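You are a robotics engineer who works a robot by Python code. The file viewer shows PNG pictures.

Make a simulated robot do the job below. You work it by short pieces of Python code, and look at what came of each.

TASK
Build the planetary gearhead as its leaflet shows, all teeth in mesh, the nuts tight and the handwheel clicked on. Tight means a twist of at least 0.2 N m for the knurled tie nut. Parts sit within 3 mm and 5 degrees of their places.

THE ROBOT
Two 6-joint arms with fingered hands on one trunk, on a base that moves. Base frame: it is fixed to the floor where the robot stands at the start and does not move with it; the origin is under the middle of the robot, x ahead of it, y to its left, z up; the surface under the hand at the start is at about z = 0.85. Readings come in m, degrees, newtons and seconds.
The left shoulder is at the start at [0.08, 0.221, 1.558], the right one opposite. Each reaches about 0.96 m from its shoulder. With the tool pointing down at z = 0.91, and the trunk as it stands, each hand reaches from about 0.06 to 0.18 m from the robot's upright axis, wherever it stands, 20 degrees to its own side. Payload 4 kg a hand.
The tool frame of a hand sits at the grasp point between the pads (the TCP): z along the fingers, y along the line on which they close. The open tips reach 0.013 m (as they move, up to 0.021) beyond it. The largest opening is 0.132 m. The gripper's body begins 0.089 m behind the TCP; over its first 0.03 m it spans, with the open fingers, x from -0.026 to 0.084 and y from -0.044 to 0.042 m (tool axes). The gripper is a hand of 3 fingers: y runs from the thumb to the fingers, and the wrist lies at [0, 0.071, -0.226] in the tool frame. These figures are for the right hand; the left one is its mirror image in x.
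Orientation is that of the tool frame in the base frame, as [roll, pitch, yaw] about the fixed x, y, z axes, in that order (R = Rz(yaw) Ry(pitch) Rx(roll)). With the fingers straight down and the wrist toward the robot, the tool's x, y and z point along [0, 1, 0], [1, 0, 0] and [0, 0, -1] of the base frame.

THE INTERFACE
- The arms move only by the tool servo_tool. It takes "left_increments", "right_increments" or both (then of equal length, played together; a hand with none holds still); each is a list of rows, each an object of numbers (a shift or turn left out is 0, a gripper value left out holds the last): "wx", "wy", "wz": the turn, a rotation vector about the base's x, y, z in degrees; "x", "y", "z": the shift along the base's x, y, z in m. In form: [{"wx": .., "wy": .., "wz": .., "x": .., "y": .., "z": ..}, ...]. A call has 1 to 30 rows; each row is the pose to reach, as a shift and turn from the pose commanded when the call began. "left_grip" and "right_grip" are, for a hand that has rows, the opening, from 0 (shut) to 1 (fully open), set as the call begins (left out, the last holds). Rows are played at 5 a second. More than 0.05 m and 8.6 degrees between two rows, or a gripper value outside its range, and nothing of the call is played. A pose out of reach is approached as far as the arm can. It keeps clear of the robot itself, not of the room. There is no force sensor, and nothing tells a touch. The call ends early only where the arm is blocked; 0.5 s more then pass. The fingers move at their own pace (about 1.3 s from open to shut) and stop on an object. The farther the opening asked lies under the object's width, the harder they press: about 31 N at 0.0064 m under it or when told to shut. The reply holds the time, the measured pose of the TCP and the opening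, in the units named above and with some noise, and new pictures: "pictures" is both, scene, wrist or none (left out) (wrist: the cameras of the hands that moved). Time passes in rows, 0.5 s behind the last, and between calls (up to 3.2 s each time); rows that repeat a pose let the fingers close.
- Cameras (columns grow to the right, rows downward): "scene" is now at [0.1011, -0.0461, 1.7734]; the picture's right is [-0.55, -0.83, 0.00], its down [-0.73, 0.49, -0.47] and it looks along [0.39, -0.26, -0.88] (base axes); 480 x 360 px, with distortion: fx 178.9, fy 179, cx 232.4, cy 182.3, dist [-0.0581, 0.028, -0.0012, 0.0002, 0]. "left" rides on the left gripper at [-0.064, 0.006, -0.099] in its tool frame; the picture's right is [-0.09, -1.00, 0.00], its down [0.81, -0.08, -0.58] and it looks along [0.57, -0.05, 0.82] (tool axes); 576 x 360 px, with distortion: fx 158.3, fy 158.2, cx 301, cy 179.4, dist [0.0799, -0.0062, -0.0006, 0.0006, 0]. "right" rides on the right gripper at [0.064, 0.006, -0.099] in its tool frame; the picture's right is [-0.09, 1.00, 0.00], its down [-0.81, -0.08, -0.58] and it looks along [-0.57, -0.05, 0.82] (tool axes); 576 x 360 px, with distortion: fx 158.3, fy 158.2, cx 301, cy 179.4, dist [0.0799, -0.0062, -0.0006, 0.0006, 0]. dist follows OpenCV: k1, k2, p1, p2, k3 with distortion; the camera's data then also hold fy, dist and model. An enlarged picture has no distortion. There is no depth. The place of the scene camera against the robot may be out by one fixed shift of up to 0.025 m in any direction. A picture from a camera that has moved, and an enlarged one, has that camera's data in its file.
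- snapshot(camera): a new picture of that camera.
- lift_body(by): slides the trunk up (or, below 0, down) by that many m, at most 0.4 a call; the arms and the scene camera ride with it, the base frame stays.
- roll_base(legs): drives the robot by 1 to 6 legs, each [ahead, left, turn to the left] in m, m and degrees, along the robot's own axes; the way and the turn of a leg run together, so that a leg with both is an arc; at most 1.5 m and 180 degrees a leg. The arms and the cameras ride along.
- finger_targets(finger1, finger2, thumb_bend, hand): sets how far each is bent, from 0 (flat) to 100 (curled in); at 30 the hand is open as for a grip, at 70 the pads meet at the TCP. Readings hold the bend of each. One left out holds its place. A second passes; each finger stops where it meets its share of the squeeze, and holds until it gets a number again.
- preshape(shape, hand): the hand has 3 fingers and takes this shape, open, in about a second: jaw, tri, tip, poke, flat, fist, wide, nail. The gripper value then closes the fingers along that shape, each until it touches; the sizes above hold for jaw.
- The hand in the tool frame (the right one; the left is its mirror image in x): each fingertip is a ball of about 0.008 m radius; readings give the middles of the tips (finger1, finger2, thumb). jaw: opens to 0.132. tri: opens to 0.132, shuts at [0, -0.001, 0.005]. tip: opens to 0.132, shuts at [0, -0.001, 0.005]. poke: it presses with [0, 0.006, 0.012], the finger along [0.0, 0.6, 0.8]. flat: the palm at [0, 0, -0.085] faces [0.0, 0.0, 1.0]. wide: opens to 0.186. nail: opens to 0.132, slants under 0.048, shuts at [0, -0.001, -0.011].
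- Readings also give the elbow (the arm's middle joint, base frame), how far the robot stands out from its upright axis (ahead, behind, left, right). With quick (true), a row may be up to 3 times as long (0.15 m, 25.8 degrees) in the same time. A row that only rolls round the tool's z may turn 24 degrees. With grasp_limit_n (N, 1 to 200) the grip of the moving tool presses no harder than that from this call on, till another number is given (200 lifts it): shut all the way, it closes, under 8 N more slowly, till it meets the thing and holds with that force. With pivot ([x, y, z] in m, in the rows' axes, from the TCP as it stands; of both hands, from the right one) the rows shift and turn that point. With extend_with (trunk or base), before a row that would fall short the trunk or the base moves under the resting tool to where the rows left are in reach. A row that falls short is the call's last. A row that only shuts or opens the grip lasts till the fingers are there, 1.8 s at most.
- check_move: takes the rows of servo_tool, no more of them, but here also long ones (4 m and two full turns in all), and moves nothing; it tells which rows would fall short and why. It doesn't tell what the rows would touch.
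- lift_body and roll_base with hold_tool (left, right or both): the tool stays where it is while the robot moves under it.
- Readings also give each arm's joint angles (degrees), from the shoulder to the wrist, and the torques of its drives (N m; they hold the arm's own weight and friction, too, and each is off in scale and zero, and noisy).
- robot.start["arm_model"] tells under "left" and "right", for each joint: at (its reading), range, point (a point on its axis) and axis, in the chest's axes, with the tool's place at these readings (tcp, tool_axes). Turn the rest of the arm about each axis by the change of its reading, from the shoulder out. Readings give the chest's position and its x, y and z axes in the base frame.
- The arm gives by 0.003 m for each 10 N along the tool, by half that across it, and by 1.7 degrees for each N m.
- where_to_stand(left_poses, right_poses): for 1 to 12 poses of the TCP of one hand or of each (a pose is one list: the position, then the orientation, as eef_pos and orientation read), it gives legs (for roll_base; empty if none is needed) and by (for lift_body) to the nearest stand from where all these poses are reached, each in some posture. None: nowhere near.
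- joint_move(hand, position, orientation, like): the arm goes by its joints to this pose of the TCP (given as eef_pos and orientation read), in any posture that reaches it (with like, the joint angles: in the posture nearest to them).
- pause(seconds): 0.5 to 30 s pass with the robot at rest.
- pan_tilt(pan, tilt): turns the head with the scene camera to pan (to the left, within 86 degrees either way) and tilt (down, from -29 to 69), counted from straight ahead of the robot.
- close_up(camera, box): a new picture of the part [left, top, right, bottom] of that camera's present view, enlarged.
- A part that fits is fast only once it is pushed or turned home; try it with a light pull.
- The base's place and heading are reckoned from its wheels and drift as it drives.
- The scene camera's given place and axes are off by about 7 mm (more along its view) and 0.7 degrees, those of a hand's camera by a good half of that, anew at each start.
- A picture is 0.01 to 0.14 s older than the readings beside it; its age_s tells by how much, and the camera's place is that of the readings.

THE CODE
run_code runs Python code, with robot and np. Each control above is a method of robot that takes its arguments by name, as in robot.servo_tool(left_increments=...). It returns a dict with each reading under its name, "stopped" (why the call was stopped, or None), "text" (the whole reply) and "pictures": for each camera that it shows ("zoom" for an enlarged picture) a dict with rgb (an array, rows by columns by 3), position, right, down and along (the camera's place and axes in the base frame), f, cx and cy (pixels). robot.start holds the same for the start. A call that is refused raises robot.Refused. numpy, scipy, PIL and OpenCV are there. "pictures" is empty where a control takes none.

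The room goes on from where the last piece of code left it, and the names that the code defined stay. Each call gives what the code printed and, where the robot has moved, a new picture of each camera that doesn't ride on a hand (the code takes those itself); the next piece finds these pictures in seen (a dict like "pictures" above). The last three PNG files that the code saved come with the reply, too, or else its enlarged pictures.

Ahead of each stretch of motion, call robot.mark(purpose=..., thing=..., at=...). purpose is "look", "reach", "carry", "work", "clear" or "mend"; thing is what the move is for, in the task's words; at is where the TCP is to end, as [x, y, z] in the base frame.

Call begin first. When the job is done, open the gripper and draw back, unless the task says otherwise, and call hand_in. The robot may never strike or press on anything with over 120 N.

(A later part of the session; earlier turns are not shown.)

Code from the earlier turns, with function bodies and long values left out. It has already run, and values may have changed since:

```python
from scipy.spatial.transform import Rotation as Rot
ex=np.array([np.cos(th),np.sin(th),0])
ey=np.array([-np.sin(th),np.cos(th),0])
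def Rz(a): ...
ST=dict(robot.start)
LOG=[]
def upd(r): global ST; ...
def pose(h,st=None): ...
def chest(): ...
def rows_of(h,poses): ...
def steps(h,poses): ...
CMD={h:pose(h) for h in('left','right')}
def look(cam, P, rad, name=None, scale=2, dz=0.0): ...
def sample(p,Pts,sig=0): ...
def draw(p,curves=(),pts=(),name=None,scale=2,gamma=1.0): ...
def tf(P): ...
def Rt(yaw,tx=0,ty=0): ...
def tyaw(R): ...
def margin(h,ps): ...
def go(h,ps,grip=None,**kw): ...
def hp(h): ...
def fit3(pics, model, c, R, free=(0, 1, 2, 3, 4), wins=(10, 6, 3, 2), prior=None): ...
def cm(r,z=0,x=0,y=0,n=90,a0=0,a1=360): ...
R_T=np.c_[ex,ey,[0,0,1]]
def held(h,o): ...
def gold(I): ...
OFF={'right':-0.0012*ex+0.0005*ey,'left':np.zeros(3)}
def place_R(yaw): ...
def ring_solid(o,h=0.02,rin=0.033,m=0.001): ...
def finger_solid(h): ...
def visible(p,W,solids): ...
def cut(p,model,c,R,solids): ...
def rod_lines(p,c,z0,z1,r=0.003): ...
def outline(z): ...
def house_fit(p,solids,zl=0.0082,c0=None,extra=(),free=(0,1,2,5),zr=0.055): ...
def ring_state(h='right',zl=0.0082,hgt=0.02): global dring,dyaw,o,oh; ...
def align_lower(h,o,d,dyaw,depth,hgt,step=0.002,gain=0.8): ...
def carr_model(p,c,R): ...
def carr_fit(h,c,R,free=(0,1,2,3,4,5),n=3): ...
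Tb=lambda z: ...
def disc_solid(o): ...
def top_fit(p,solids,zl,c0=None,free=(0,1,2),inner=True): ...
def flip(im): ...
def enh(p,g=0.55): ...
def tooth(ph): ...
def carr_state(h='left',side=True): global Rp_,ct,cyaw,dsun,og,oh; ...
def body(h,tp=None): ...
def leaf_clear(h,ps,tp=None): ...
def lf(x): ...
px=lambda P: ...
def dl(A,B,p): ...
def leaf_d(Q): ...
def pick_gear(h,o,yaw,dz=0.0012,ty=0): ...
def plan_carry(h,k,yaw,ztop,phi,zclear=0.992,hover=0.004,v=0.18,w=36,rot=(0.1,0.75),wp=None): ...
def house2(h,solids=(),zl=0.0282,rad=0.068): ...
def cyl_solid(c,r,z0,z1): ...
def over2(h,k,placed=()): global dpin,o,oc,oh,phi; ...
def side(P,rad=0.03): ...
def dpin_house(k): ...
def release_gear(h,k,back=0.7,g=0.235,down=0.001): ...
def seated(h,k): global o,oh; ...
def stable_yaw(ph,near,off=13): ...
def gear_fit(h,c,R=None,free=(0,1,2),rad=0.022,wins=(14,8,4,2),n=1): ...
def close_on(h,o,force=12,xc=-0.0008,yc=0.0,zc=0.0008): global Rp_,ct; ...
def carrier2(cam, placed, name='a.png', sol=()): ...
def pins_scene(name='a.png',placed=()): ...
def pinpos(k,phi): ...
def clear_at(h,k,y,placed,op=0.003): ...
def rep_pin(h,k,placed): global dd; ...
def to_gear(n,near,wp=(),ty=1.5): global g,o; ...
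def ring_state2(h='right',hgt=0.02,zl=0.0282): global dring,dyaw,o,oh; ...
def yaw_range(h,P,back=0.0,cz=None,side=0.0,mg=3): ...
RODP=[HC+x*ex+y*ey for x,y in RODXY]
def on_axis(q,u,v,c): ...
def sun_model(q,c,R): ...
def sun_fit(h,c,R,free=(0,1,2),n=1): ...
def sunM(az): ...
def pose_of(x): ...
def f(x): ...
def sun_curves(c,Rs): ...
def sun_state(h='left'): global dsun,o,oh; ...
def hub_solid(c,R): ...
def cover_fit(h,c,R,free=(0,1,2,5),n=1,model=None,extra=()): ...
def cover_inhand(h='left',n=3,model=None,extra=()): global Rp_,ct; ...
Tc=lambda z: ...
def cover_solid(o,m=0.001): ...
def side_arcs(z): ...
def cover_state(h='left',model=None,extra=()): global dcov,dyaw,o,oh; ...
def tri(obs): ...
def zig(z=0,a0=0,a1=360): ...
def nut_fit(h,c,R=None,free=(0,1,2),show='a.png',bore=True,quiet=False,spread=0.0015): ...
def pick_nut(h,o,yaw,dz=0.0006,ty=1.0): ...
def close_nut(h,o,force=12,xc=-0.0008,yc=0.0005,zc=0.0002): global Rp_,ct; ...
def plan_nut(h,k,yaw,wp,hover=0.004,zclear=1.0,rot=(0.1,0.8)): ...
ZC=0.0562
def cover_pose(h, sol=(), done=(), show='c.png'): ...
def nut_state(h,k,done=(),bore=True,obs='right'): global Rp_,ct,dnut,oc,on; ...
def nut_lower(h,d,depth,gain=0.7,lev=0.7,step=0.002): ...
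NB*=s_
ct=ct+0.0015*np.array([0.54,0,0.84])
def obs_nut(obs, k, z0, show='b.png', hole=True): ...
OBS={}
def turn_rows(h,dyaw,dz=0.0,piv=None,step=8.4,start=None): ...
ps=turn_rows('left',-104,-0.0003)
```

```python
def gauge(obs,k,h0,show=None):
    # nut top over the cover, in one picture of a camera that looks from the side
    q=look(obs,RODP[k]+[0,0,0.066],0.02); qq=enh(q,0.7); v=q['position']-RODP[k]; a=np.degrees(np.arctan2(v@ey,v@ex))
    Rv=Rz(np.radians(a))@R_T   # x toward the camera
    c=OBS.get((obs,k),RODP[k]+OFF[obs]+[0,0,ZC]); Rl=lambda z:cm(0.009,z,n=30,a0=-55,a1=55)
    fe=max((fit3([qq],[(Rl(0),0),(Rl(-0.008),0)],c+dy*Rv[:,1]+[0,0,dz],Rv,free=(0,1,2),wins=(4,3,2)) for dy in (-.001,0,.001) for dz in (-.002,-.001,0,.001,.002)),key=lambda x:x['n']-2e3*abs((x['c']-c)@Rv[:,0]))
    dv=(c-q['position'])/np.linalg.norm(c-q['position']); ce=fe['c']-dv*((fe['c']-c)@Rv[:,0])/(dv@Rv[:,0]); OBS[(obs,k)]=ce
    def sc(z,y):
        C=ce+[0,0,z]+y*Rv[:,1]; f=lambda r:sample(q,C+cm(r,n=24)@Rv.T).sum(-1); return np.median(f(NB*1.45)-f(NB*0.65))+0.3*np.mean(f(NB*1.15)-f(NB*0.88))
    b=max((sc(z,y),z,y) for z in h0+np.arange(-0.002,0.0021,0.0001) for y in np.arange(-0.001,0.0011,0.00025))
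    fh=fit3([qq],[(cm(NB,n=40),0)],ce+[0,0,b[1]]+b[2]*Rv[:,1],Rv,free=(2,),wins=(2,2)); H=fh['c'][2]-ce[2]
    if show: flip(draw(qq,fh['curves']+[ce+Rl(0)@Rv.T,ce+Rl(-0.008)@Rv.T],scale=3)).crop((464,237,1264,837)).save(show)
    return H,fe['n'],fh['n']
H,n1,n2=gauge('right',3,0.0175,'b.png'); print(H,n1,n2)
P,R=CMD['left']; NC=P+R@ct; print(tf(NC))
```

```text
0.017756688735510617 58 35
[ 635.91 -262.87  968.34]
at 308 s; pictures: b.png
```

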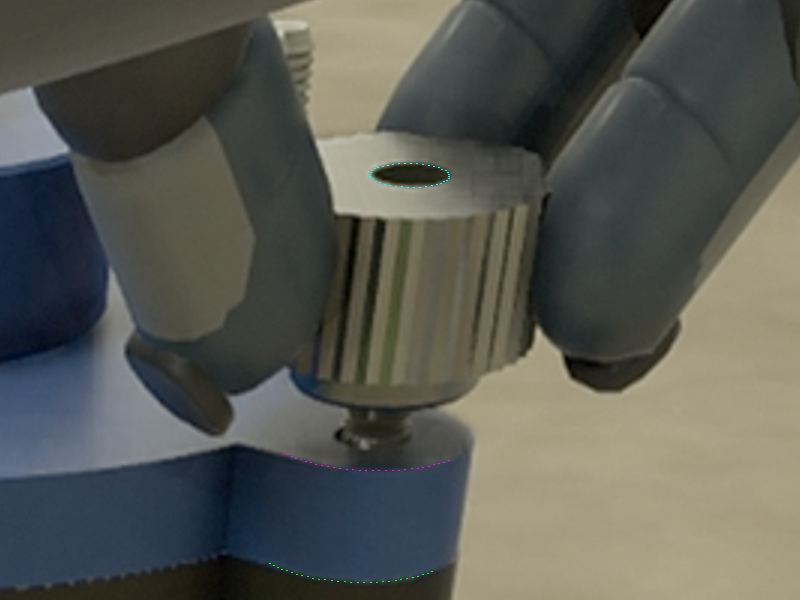

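```python
TILT={'left':(-2.0,1.0),'right':(-2.0,0.0)}
def npose(h,c,yaw,zt=0.001):
    R=Rt(yaw,*TILT[h]); return (c-R@np.array([0,0.0,zt]),R)
def sweep(h,c0,c1,y0,y1,step=8.45):
    n=int(np.ceil(abs(y1-y0)/step)); u=np.r_[0.5,np.ones(n-1),0.5]; u=np.cumsum(u)/u.sum()
    return [npose(h,c0+(c1-c0)*t,y0+(y1-y0)*t) for t in u]
def pl_(h,ps,**kw):
    m=margin(h,ps); assert m[0]>0.5 and m[1]<25,m
    r=upd(getattr(robot,'servo_tool')(**{h+'_increments':rows_of(h,ps)},**{(h+'_grip' if k=='grip' else k):v for k,v in kw.items()}))
    CMD[h]=ps[-1] if not r.get('stopped') else pose(h); assert not r.get('stopped'),r['stopped']; return r
NC=NC+[0,0,0.001]; Y0,Y1=223,117
ps=[CMD['left']]+sweep('left',NC,NC,Y1,Y0); print(len(ps),margin('left',ps),steps('left',ps))
pl_('left',ps,grip=0.235)
P,R=hp('left'); on=nut_fit('left',P+R@np.array([0,0,0.001]),R_T); print(gauge('right',3,H,'b.png'),ST['time'],ST['left_joint torques'],ST['left_opening'])
```

```text
15 (4.9, 10.2) (np.float64(0.0014226183359782435), np.float64(8.153846153846171))
nut [636.52, -263.11, 969.54] tilt(d,l) [0. 0.] yaw 2.63 n 236/330 rms 0.39 | in tool [-0.8   0.32  0.28] axis [1.05 1.76]
tip r 26.0 z -3.9; tip r 26.2 z -4.4; tip r 25.5 z -4.9; 
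(np.float64(0.017741926109899553), 60, 37) 312.3 [-0.43, 10.23, 0.58, 6.25, 0.08, 0.6, 0.14] 0.0329
at 312 s; pictures: scene, a.png, b.png
```

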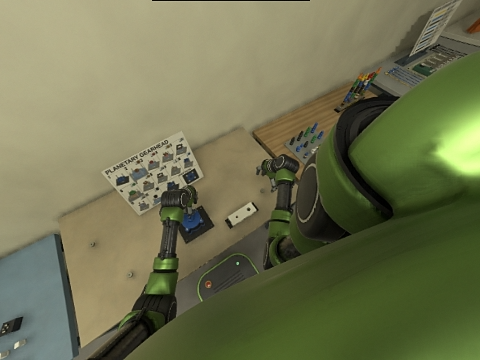

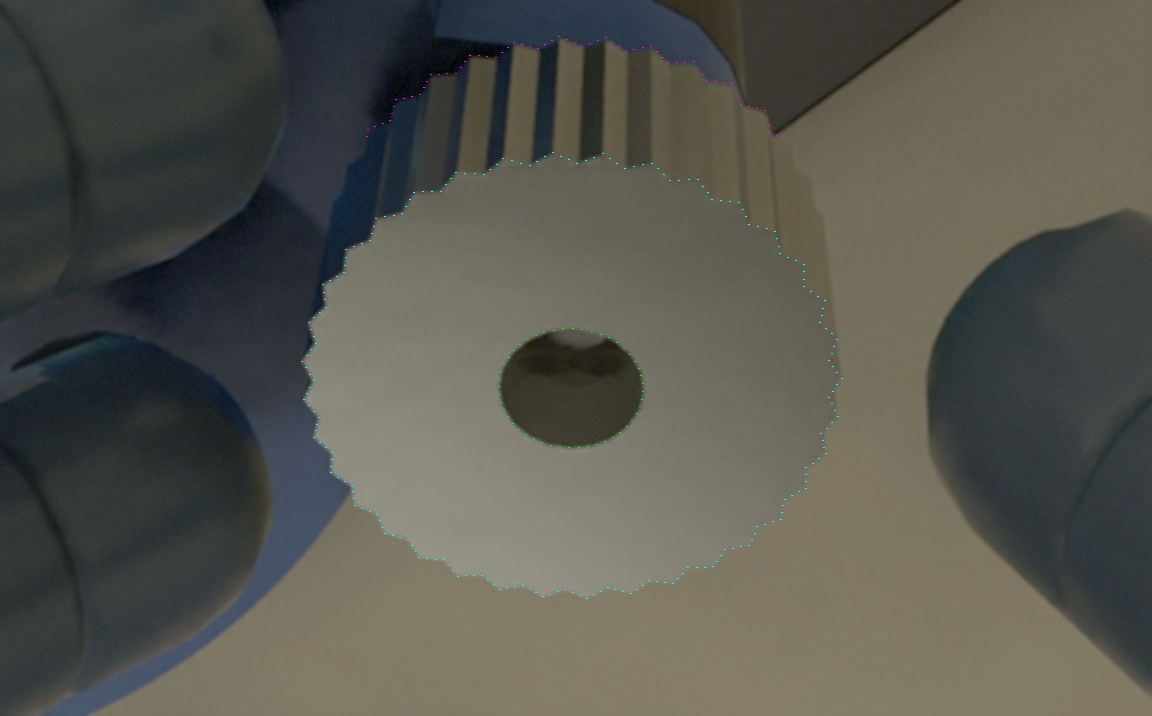

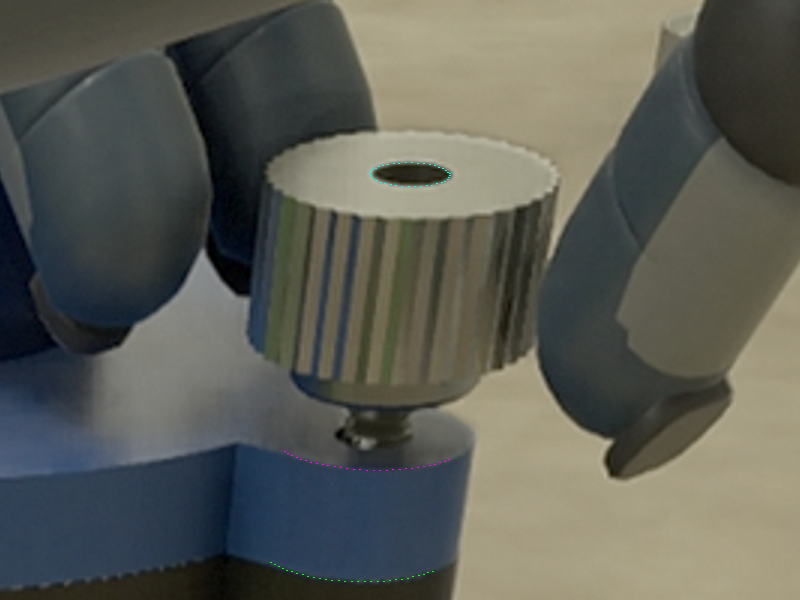

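```python
def recentre(h,zt,gain=0.6):
    global NC,on
    P,R=hp(h); on=nut_fit(h,P+R@np.array([0,0,zt]),R_T,quiet=True); c_,_=held(h,on)
    assert on['n']>110 and np.abs(c_[:2]).max()<0.004,(on['n'],c_)
    e=c_-[0,0,zt]; NC=NC+R@e*gain; return c_
def stroke(h,k,obs,force=10,back=True,zt=0.001):
    global NC,H
    c_=recentre(h,zt); ph0=on['ph']; dz=np.array([0,0,-(Y0-Y1)/360*0.001])
    p0=npose(h,NC,Y0); pl_(h,[p0,p0]+sweep(h,NC,NC+dz,Y0,Y1),grip=0.0,grasp_limit_n=force); NC=NC+dz
    tq=ST[h+'_joint torques']; H0=H; H,n1,n2=gauge(obs,k,H-0.0002,'b.png'); P,R=hp(h)
    o_=nut_fit(h,P+R@np.array([0,0,zt]),R_T,quiet=True); c2,_=held(h,o_); slip=(o_['ph']-ph0+(Y0-Y1)+5)%10-5
    print('t %.0f H %.2f (%+.2f) n %d/%d start'%(ST['time'],H*1e3,(H-H0)*1e3,n1,n2),(c_*1e3).round(1),'end',(c2*1e3).round(1),'lag %.1f'%slip,'open %.1f'%(ST[h+'_opening']*1e3),'tq',tq[3:])
    if back: pl_(h,[CMD[h]]+sweep(h,NC,NC,Y1,Y0),grip=0.21)
    return H0-H
for i in range(4):
    if stroke('left',3,'right')<0.00015: break
```

```text
t 317 H 17.46 (-0.29) n 58/35 start [-0.8  0.3  0.3] end [ 0.3 -0.4  0.9] lag 2.0 open 17.6 tq [6.01, -0.35, 0.05, 0.09]
t 325 H 17.16 (-0.30) n 58/38 start [ 0.9 -0.9  1.9] end [ 0.8 -0.8  0.5] lag 4.3 open 19.4 tq [5.24, 0.34, -0.03, -0.04]
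t 334 H 16.91 (-0.25) n 58/35 start [-0.1 -0.1  0.3] end [-0.3 -0.8  0.4] lag 3.9 open 19.0 tq [6.4, 0.08, 0.47, -0.14]
t 343 H 16.58 (-0.33) n 57/36 start [0.  0.1 2.3] end [ 0.3 -0.1  0.7] lag 1.8 open 18.2 tq [5.64, -0.58, 0.11, 0.12]
at 347 s; pictures: scene, b.png, a.png
```

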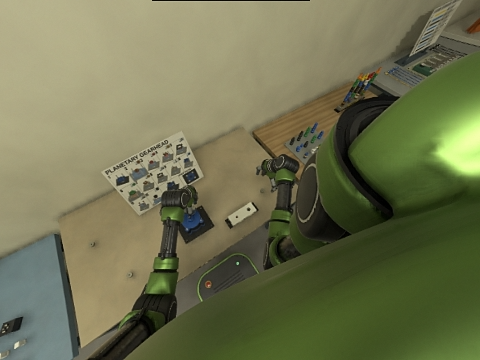

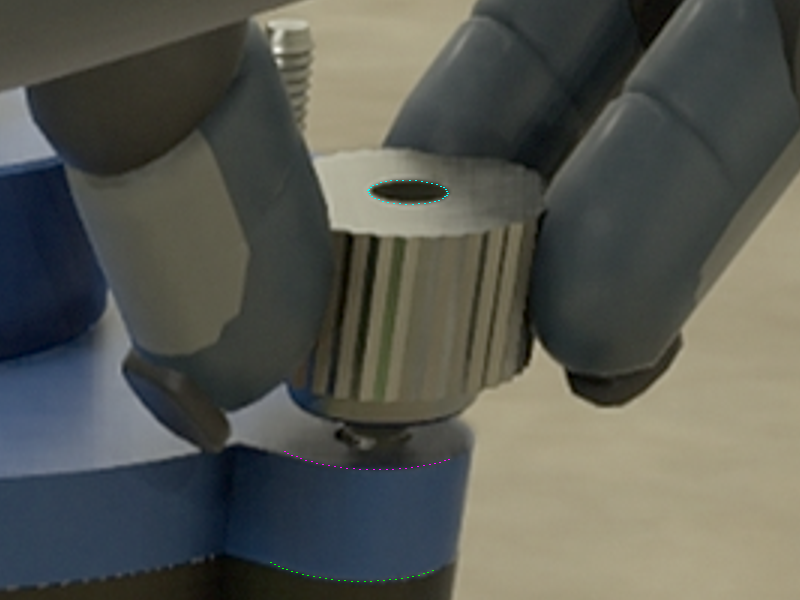

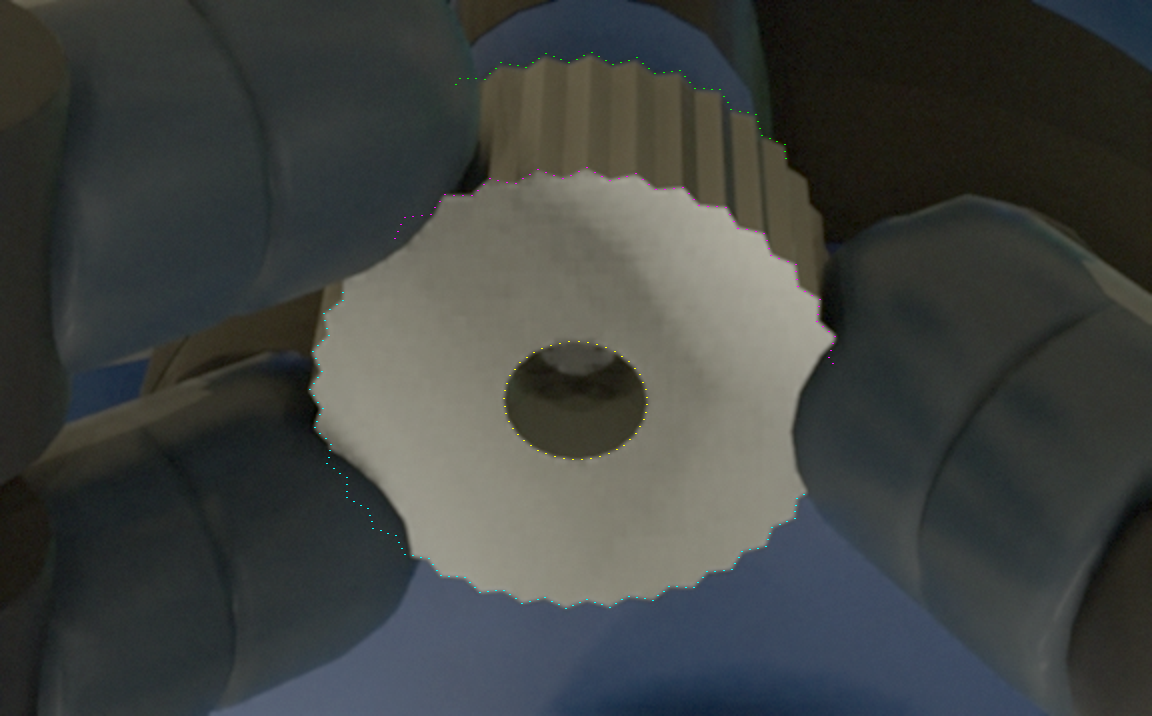

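```python
recentre.__defaults__=(0.35,)
for i in range(6):
    if stroke('left',3,'right',zt=0.0013)<0.00019: break
```

```text
t 351 H 16.29 (-0.29) n 59/36 start [-0.2  0.5  1. ] end [ 0.1 -0.3  0.3] lag 4.9 open 17.8 tq [5.9, -0.1, 0.0, 0.06]
t 360 H 15.99 (-0.30) n 58/39 start [-0.1 -0.2 -0. ] end [ 0.2 -0.8  0. ] lag 1.0 open 18.2 tq [6.12, 0.13, 0.11, -0.04]
t 368 H 15.73 (-0.27) n 58/38 start [ 0.1 -0.5  0.8] end [0.2 0.2 0.5] lag 3.3 open 16.6 tq [6.57, -0.41, 0.38, -0.02]
t 377 H 15.46 (-0.26) n 58/36 start [-0.3  1.2  1.9] end [-0.4 -0.2  0.8] lag 3.7 open 18.5 tq [5.88, 0.02, 0.37, -0.12]
t 385 H 15.15 (-0.32) n 57/39 start [0.2 0.4 1.3] end [ 0.4 -0.1  0.9] lag 2.9 open 17.3 tq [5.51, -0.53, -0.12, 0.18]
t 394 H 14.88 (-0.27) n 59/34 start [ 0.6 -0.3  1.9] end [ 0.1 -0.3  0.9] lag -4.9 open 16.4 tq [6.27, -0.09, -0.06, 0.08]
at 398 s; pictures: scene, b.png, a.png
```

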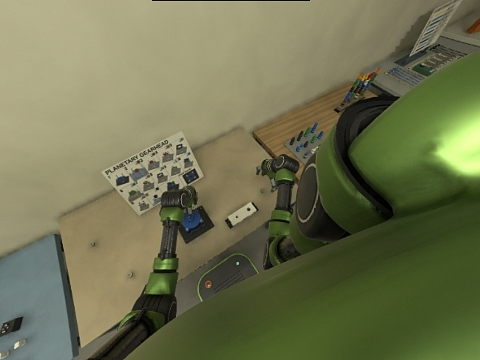

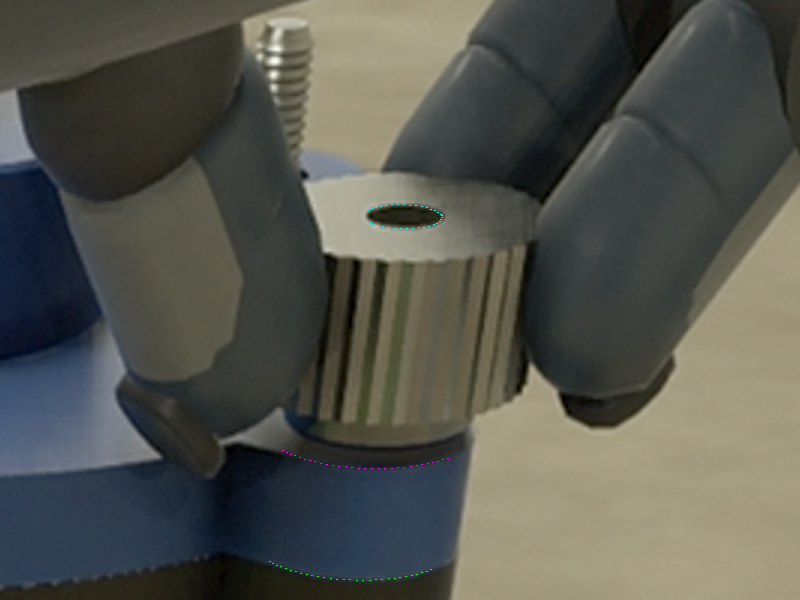

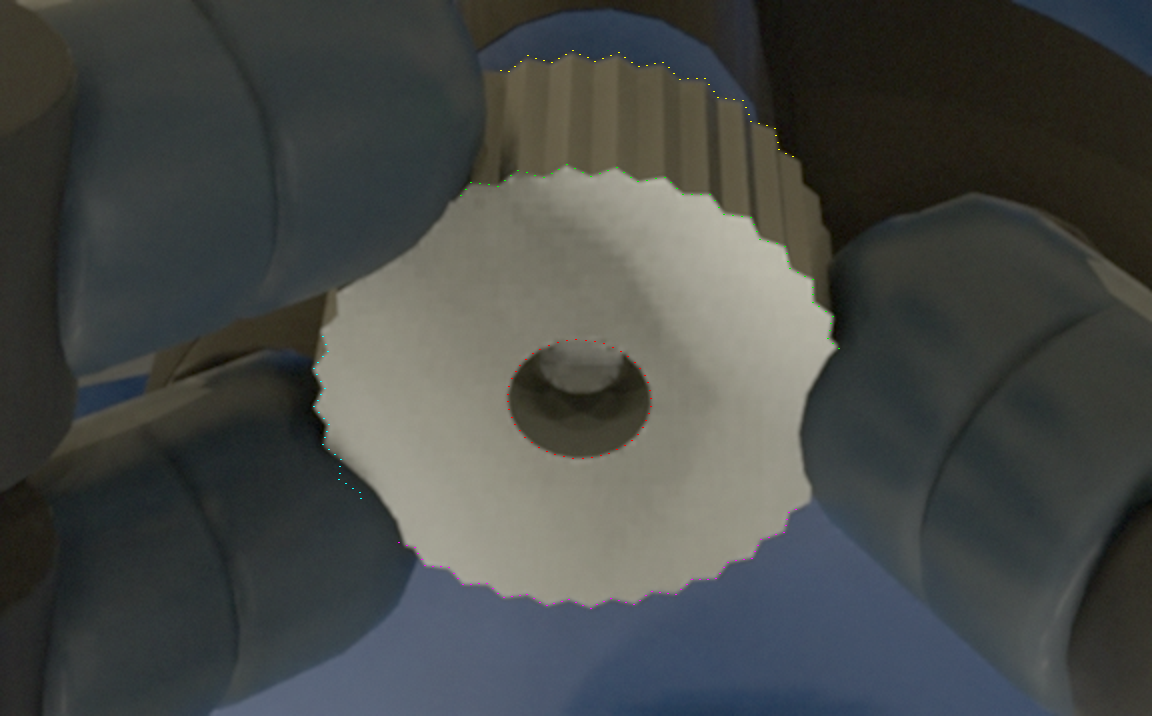

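```python
for i in range(4):
    d_=stroke('left',3,'right',zt=0.0013,back=False)
    if d_<0.00019: break
    pl_('left',[CMD['left']]+sweep('left',NC,NC,Y1,Y0),grip=0.21)
```

```text
t 402 H 14.60 (-0.27) n 58/36 start [-0.3 -0.4  0.6] end [0.1 0.5 0.5] lag 1.1 open 18.2 tq [6.03, -0.46, 0.25, 0.02]
t 411 H 14.33 (-0.27) n 58/40 start [ 0.1 -0.1  0.6] end [ 0.8 -0.7  0.4] lag -4.6 open 17.8 tq [6.17, -0.15, 0.45, -0.06]
t 420 H 13.97 (-0.37) n 49/35 start [ 0.  -0.7  2.4] end [ 0.6 -0.3  1.1] lag -1.1 open 17.2 tq [5.85, -0.55, 0.33, 0.0]
t 429 H 11.94 (-2.02) n 37/40 start [-0.1  0.1  0.7] end [ 0.9 -0.7  0. ] lag 3.4 open 18.6 tq [5.85, 0.0, -0.02, -0.09]
at 433 s; pictures: scene, b.png, a.png
```

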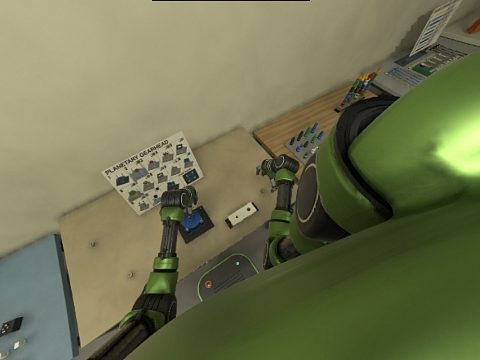

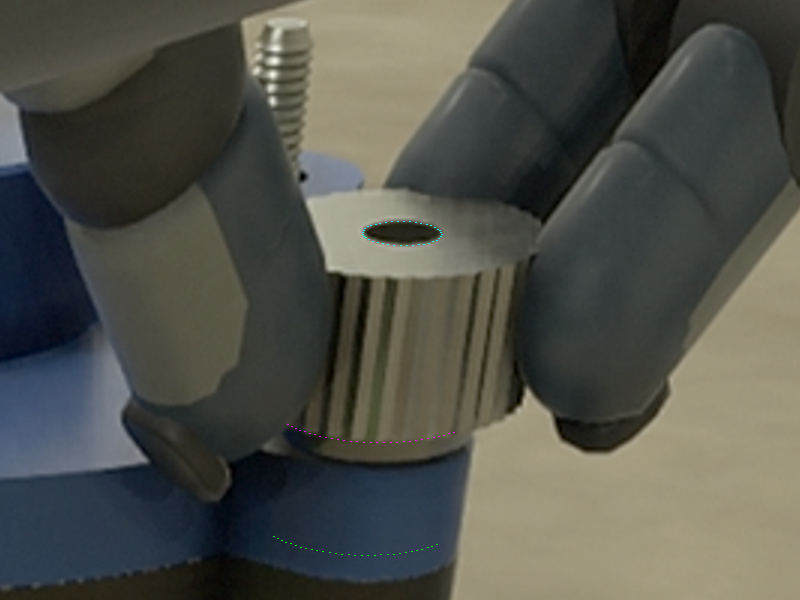

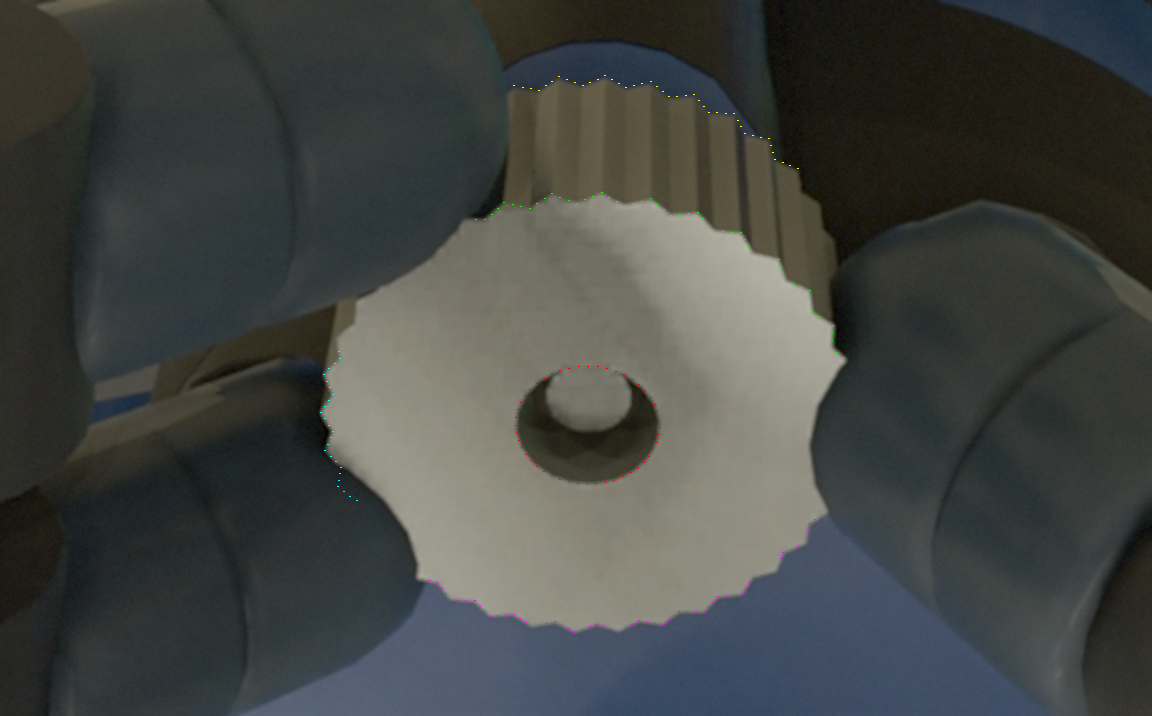

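```python
def gauge(obs,k,h0,show=None):
    q=look(obs,RODP[k]+[0,0,0.066],0.02); qq=enh(q,0.7); v=q['position']-RODP[k]; a=np.degrees(np.arctan2(v@ey,v@ex)); Rv=Rz(np.radians(a))@R_T
    c=OBS.get((obs,k),RODP[k]+OFF[obs]+[0,0,ZC]); Rl=lambda z:cm(0.009,z,n=40,a0=-60,a1=60)
    blue=lambda P_:(lambda I:(I[...,2]-I[...,0]))(sample(q,P_))
    b=max((np.nanmean(blue(c+y*Rv[:,1]+[0,0,z]+Rl(-0.0076)@Rv.T)-blue(c+y*Rv[:,1]+[0,0,z]+Rl(-0.0084)@Rv.T)),z,y) for z in np.arange(-0.004,0.0041,0.0001) for y in np.arange(-0.002,0.0021,0.0005))
    ce=c+b[2]*Rv[:,1]+[0,0,b[1]]; fe=fit3([qq],[(Rl(-0.008),0)],ce,Rv,free=(2,),wins=(2,2)); ce=fe['c']; OBS[(obs,k)]=ce
    def sc(z,y):
        C=ce+[0,0,z]+y*Rv[:,1]; f=lambda r:sample(q,C+cm(r,n=24)@Rv.T).sum(-1); return np.median(f(NB*1.45)-f(NB*0.65))+0.3*np.mean(f(NB*1.15)-f(NB*0.88))
    b=max((sc(z,y),z,y) for z in h0+np.arange(-0.002,0.0021,0.0001) for y in np.arange(-0.0015,0.0016,0.00025))
    fh=fit3([qq],[(cm(NB,n=40),0)],ce+[0,0,b[1]]+b[2]*Rv[:,1],Rv,free=(2,),wins=(2,2)); H=fh['c'][2]-ce[2]
    if show: flip(draw(qq,fh['curves']+[ce+Rl(-0.008)@Rv.T],scale=3)).crop((464,237,1264,837)).save(show)
    return H,fe['n'],fh['n']
H,n1,n2=gauge('right',3,0.0138,'b.png'); print(H,n1,n2,[round(gauge('right',3,0.0138)[0]*1e3,3) for _ in range(3)])
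def jac(h,P):
    am=robot.start['arm_model'][h]; c,A=chest(); q=np.radians(np.array(ST[h+'_joint angles'])-am['at']); Rm=np.eye(3); t=np.zeros(3); J=[]; Pc=A@(P-c)
    for p0,a0,qi in zip(np.array(am['point']),np.array(am['axis']),q):
        p=Rm@p0+t; a=Rm@a0; J.append(np.r_[A.T@np.cross(a,Pc-p),A.T@a]); Q=Rot.from_rotvec(a*qi).as_matrix(); Rm=Q@Rm; t=Q@(t-p)+p
    return np.array(J)
print(jac('left',hp('left')[0]).round(3))
T_=np.array([l['left_joint torques'] for l in LOG[-30:]]); print(T_[1::2].mean(0).round(2),T_[1::2].std(0).round(2)); print(T_[0::2].mean(0).round(2),T_[0::2].std(0).round(2))
```

```text
0.014108640493565416 31 40 [np.float64(14.1), np.float64(14.103), np.float64(14.096)]
[[ 0.383  0.269  0.    -0.001  0.     1.   ]
 [ 0.369 -0.486  0.468 -0.796 -0.605 -0.   ]
 [ 0.     0.     0.     0.     0.     0.   ]
 [ 0.144 -0.19   0.407 -0.796 -0.605 -0.   ]
 [-0.185 -0.139  0.017 -0.603  0.794 -0.076]
 [ 0.143 -0.175  0.062 -0.791 -0.584  0.18 ]
 [-0.08  -0.035  0.001 -0.239  0.566  0.789]]
[-0.27 10.64  0.62  6.1   0.08  0.54  0.15] [0.35 0.44 0.05 0.25 0.04 0.07 0.02]
[ 0.79 16.95  0.61  5.89 -0.2   0.12  0.02] [0.63 0.86 0.06 0.42 0.27 0.24 0.1 ]
at 433 s; pictures: b.png
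```

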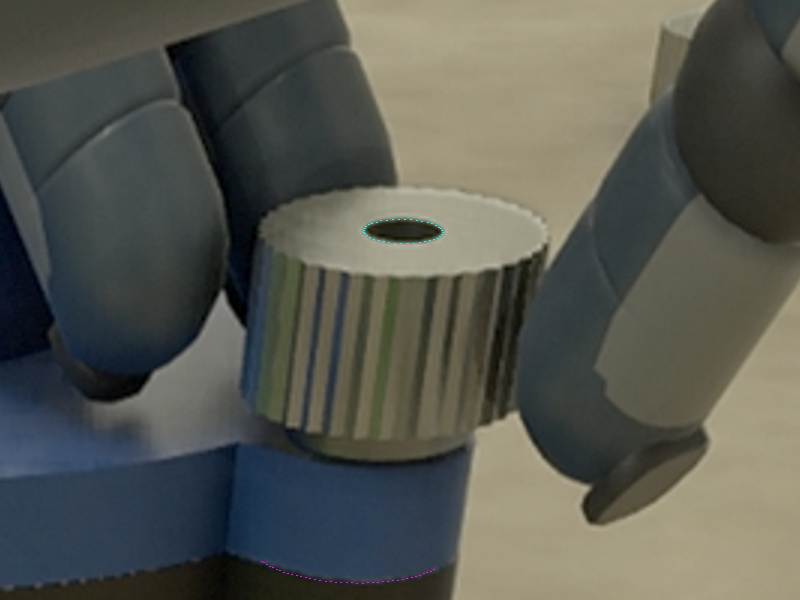

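```python
E=[l for l in LOG[-32:] if l['left_joint angles'][6]<90 and l['left_opening']<0.021]; TE=np.array([l['left_joint torques'] for l in E]); print(len(E)); print(TE)
def wrench(h,tq,tq0,P=None):
    # weighted guess of force and moment on the tool from the change of the torques
    J=np.delete(jac(h,hp(h)[0] if P is None else P),2,0); d=np.delete(np.array(tq)-tq0,2); sg=np.array([0.35,0.45,0.25,0.05,0.07,0.025]); pr=np.array([8,8,10,0.04,0.04,2.0])
    A=np.r_[J/sg[:,None],np.diag(1/pr)]; w=np.linalg.lstsq(A,np.r_[d/sg,np.zeros(6)],rcond=None)[0]; return w,np.sqrt(np.linalg.inv(A.T@A)[5,5])
TQ0={('left',3):TE.mean(0)}
pl_0=pl_
c_=recentre('left',0.0013); ph0=on['ph']; p0=npose('left',NC,Y0); dz=np.array([0,0,-0.0002])
pl_('left',[p0,p0]+sweep('left',NC,NC+dz,Y0,Y1),grip=0.0,grasp_limit_n=10); NC=NC+dz
H0=H; H,n1,n2=gauge('right',3,H-0.0002,'b.png'); print(H0,H,ST['left_joint torques'],ST['left_opening'])
print('free',np.round([wrench('left',t,TQ0[('left',3)])[0][5] for t in TE],2)); print('now',wrench('left',ST['left_joint torques'],TQ0[('left',3)]))
P,R=hp('left'); on=nut_fit('left',P+R@np.array([0,0,0.001]),R_T)
```

```text
15
[[ 0.92 15.14  0.54  4.87 -0.28 -0.42  0.23]
 [ 1.15 17.02  0.66  6.01 -0.35  0.05  0.09]
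 [-0.55 15.78  0.63  5.24  0.34 -0.03 -0.04]
 [ 0.3  17.97  0.64  6.4   0.08  0.47 -0.14]
 [ 1.57 16.87  0.68  5.64 -0.58  0.11  0.12]
 [ 0.43 16.73  0.58  5.9  -0.1   0.    0.06]
 [ 0.09 17.5   0.57  6.12  0.13  0.11 -0.04]
 [ 1.27 18.42  0.7   6.57 -0.41  0.38 -0.02]
 [ 0.22 17.24  0.49  5.88  0.02  0.37 -0.12]
 [ 1.49 16.43  0.71  5.51 -0.53 -0.12  0.18]
 [ 0.47 15.7   0.63  6.27 -0.09 -0.06  0.08]
 [ 1.34 17.5   0.59  6.03 -0.46  0.25  0.02]
 [ 1.51 17.74  0.57  6.17 -0.15  0.45 -0.06]
 [ 1.4  17.27  0.63  5.85 -0.55  0.33  0.  ]
 [ 0.31 16.92  0.58  5.85  0.   -0.02 -0.09]]
0.014108640493565416 0.0138777807405559 [0.55, 17.49, 0.65, 5.89, -0.12, 0.33, -0.07] 0.0174
free [ 0.01  0.01 -0.    0.02  0.02  0.02  0.    0.01 -0.01  0.01  0.02 -0.01
  0.05 -0.02 -0.12]
now (array([ 2.37332779e-01, -9.52000034e-01, -4.40214425e-01,  3.22758811e-03,
       -1.41651737e-04, -1.28814625e-03]), np.float64(0.038614860396263016))
nut [634.92, -263.49, 965.5] tilt(d,l) [0. 0.] yaw 1.18 n 158/206 rms 0.40 | in tool [ 0.71 -0.24  0.89] axis [0.8  1.85]
tip r 18.1 z -1.7; tip r 17.4 z -2.3; tip r 16.0 z -2.1;
at 437 s; pictures: scene, b.png, a.png
```

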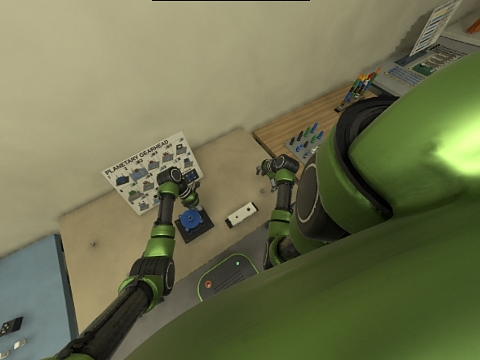

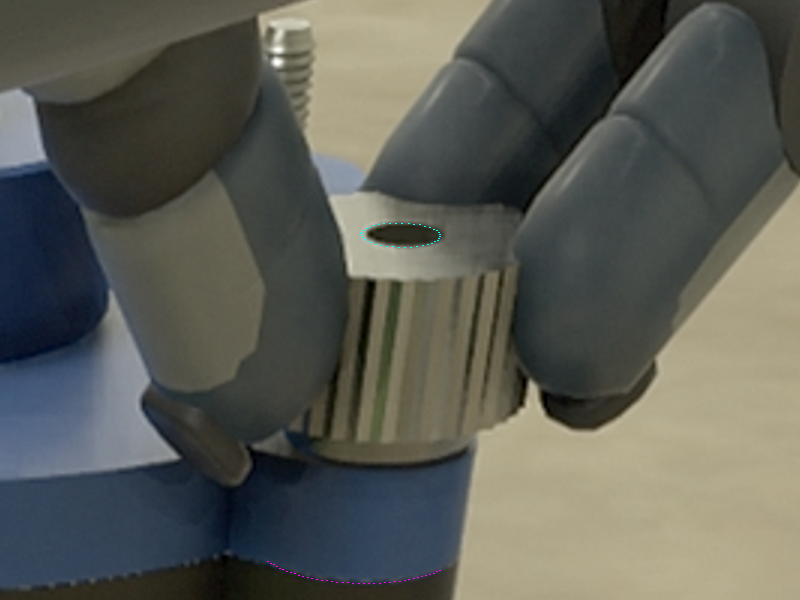

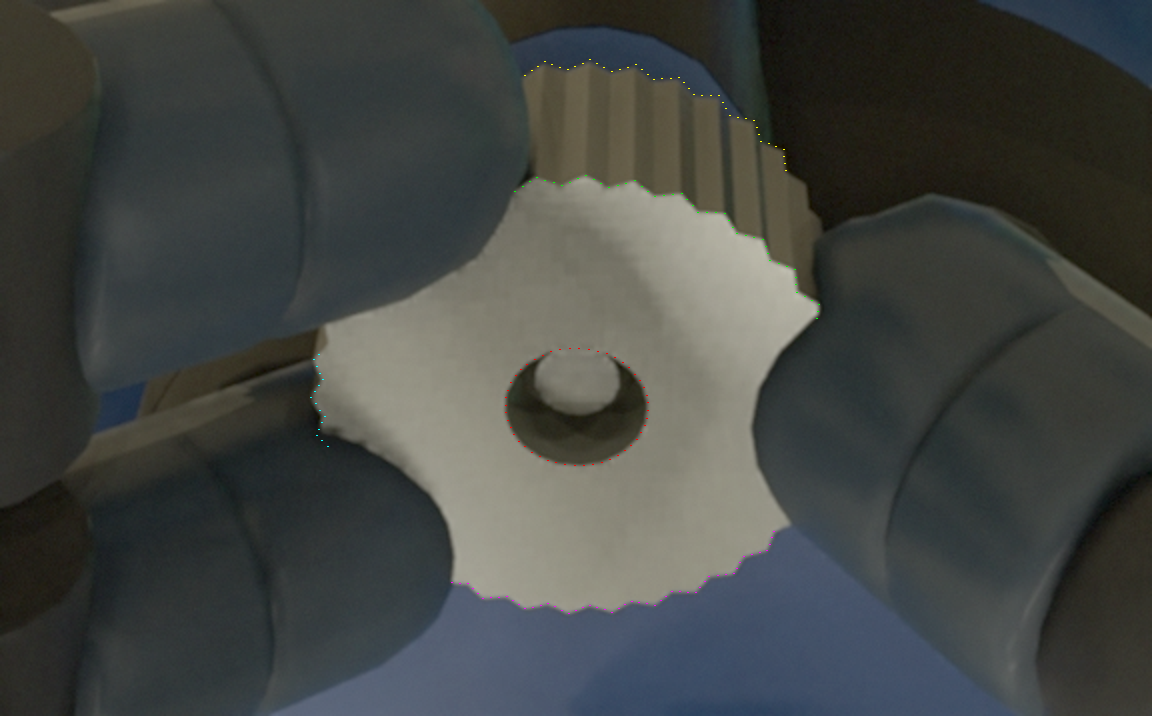

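```python
def firm(h,k,obs,force,ang=34,zt=0.0002,press=0.0008,show=True):
    global NC,H
    pl_(h,[CMD[h]]+sweep(h,NC,NC,Y1,Y1+ang),grip=0.21)
    c_=recentre(h,0.0013,gain=0.5); ph0=on['ph']; H0=gauge(obs,k,H)[0]
    C0=NC+[0,0,zt-0.0013]; C1=C0-[0,0,press]; n=int(np.ceil(ang/8.5))
    ps=[npose(h,C0,Y1+ang)]*2+[npose(h,C1,Y1+ang)]+[npose(h,C1,Y1+ang*(1-t)) for t in np.arange(1,n+1)/n]
    pl_(h,ps,grip=0.0,grasp_limit_n=force); tq=ST[h+'_joint torques']; w,_=wrench(h,tq,TQ0[(h,k)])
    H=gauge(obs,k,H,'b.png')[0]; P,R=hp(h); o_=nut_fit(h,P+R@np.array([0,0,0.0005]),R_T)
    print('start',(c_*1e3).round(1),'H %.3f -> %.3f'%(H0*1e3,H*1e3),'turned (mod 10) %.1f'%((ph0-o_['ph'])%10),'wrench',w.round(2),tq,'open',ST[h+'_opening'],'yaw',round(tyaw(pose(h)[1])%360,1))
firm('left',3,'right',20)
```

```text
nut [635.19, -263.08, 965.65] tilt(d,l) [0. 0.] yaw 8.55 n 101/122 rms 0.41 | in tool [ 2.77  0.02 -1.74] axis [0.86 1.75]
tip r 15.0 z -4.8; tip r 15.5 z -5.5; tip r 13.1 z -3.6; 
start [ 1.9 -1.8  1.1] H 15.479 -> 13.788 turned (mod 10) 3.0 wrench [-2.32  2.78  1.47 -0.   -0.   -0.06] [0.66, 15.1, 0.6, 5.5, -0.14, -0.74, 0.25] open 0.0138 yaw 117.3
at 442 s; pictures: scene, b.png, a.png
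```

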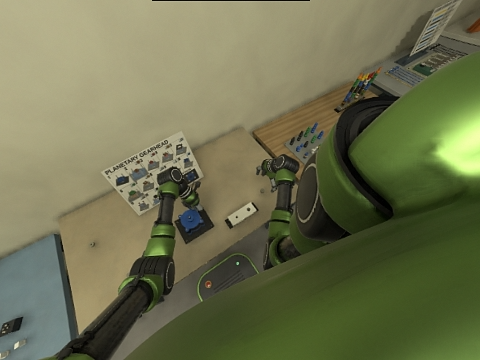

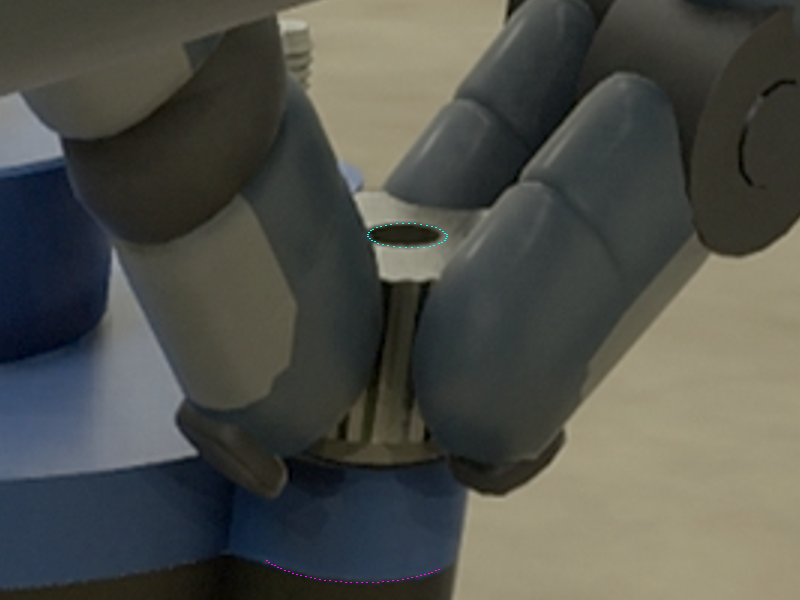

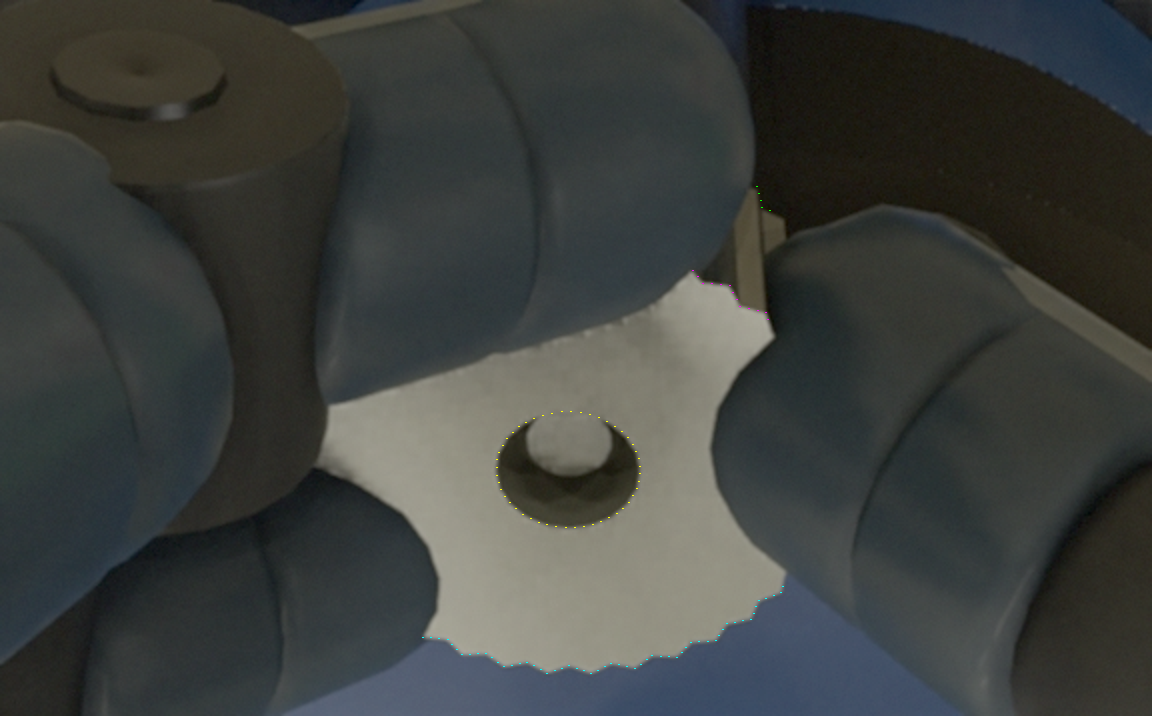

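```python
print(ST['left_fingertips'])
def nudge(h,k,ang,n=2,obs='right'):
    global H
    P,R=hp(h); o0=nut_fit(h,P+R@np.array([0.0015,0,-0.0005]),R_T,quiet=True,spread=0.002); y0=tyaw(R); P,R=CMD[h]; c=NC
    ps=[(c+Rz(np.radians(-ang*t))@(P-c),Rz(np.radians(-ang*t))@R) for t in np.arange(1,n+1)/n]
    pl_(h,ps); tq=ST[h+'_joint torques']; w,_=wrench(h,tq,TQ0[(h,k)]); P,R=hp(h); o1=nut_fit(h,P+R@held_c(h,o0),R_T,quiet=True)
    H=gauge(obs,k,H,'b.png')[0]; print('hand turned %.1f nut turned %.1f'%(y0-tyaw(R),(o0['ph']-o1['ph']+2)%10-2),'n',o0['n'],o1['n'],'H %.3f'%(H*1e3),'wrench',w.round(2),tq)
def held_c(h,o): P,R=o['p']['hand']; return R.T@(o['c']-P)
nudge('left',3,5)
```

```text
[[-0.0122, 0.0015, 0.0029], [0.0112, 0.0128, 0.0043], [-0.0001, -0.0129, 0.0014]]
hand turned 5.0 nut turned 1.7 n 100 101 H 13.803 wrench [-1.36  6.01  3.2   0.   -0.   -0.2 ] [1.54, 15.07, 0.58, 5.4, -0.72, -1.33, 0.42]
at 443 s; pictures: scene, a.png, b.png
```

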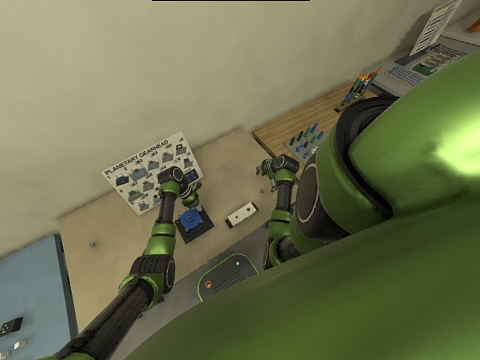

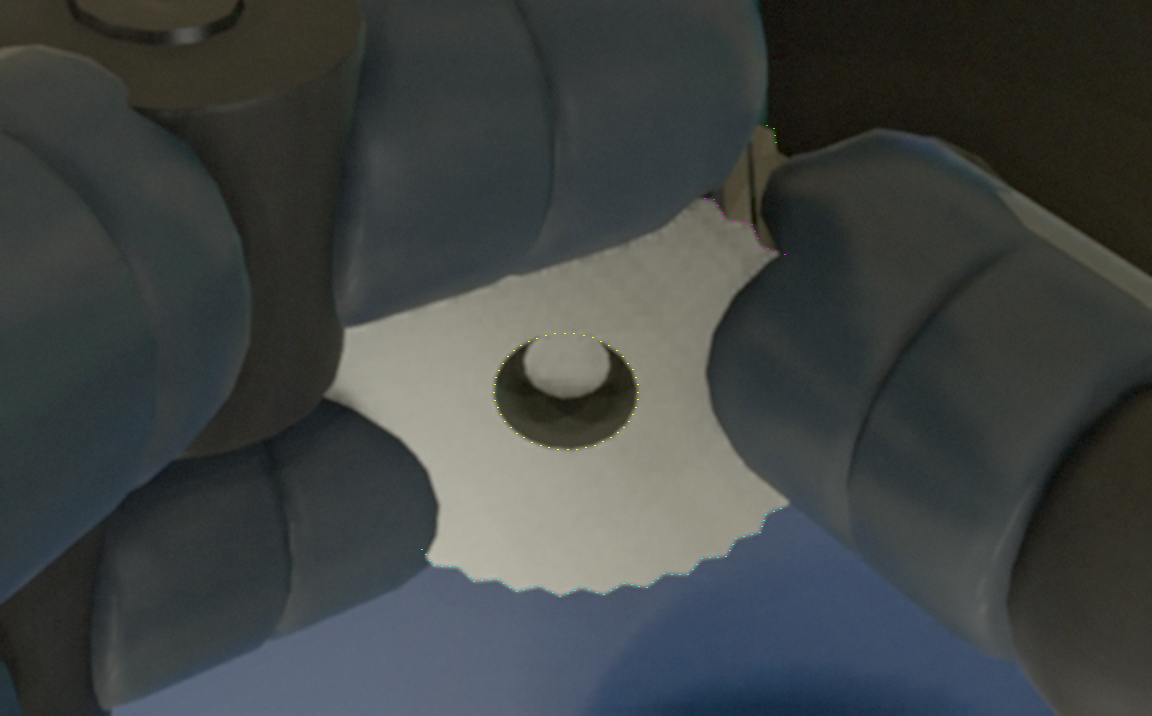

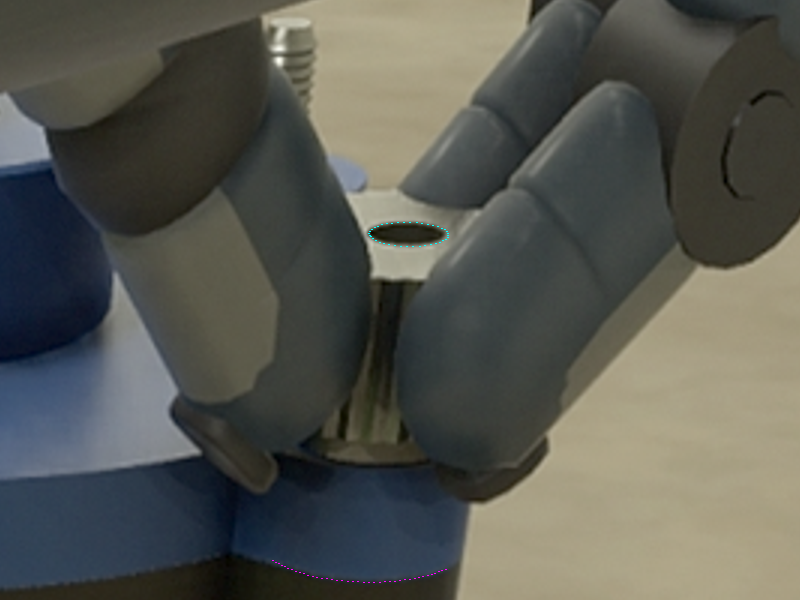

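```python
print(ST['left_joint angles']); nudge('left',3,3.5,n=1); print(ST['left_fingertips'])
```

```text
[-30.4, 19.6, 0.0, 69.0, 31.4, -111.4, 58.5]
hand turned 3.3 nut turned 1.0 n 109 106 H 13.783 wrench [-1.33  5.87  3.69  0.   -0.   -0.15] [1.6, 15.54, 0.64, 5.48, -0.68, -1.3, 0.44]
[[-0.0122, 0.0015, 0.0029], [0.0112, 0.0128, 0.0043], [-0.0001, -0.0129, 0.0014]]
at 443 s; pictures: scene, a.png, b.png
```

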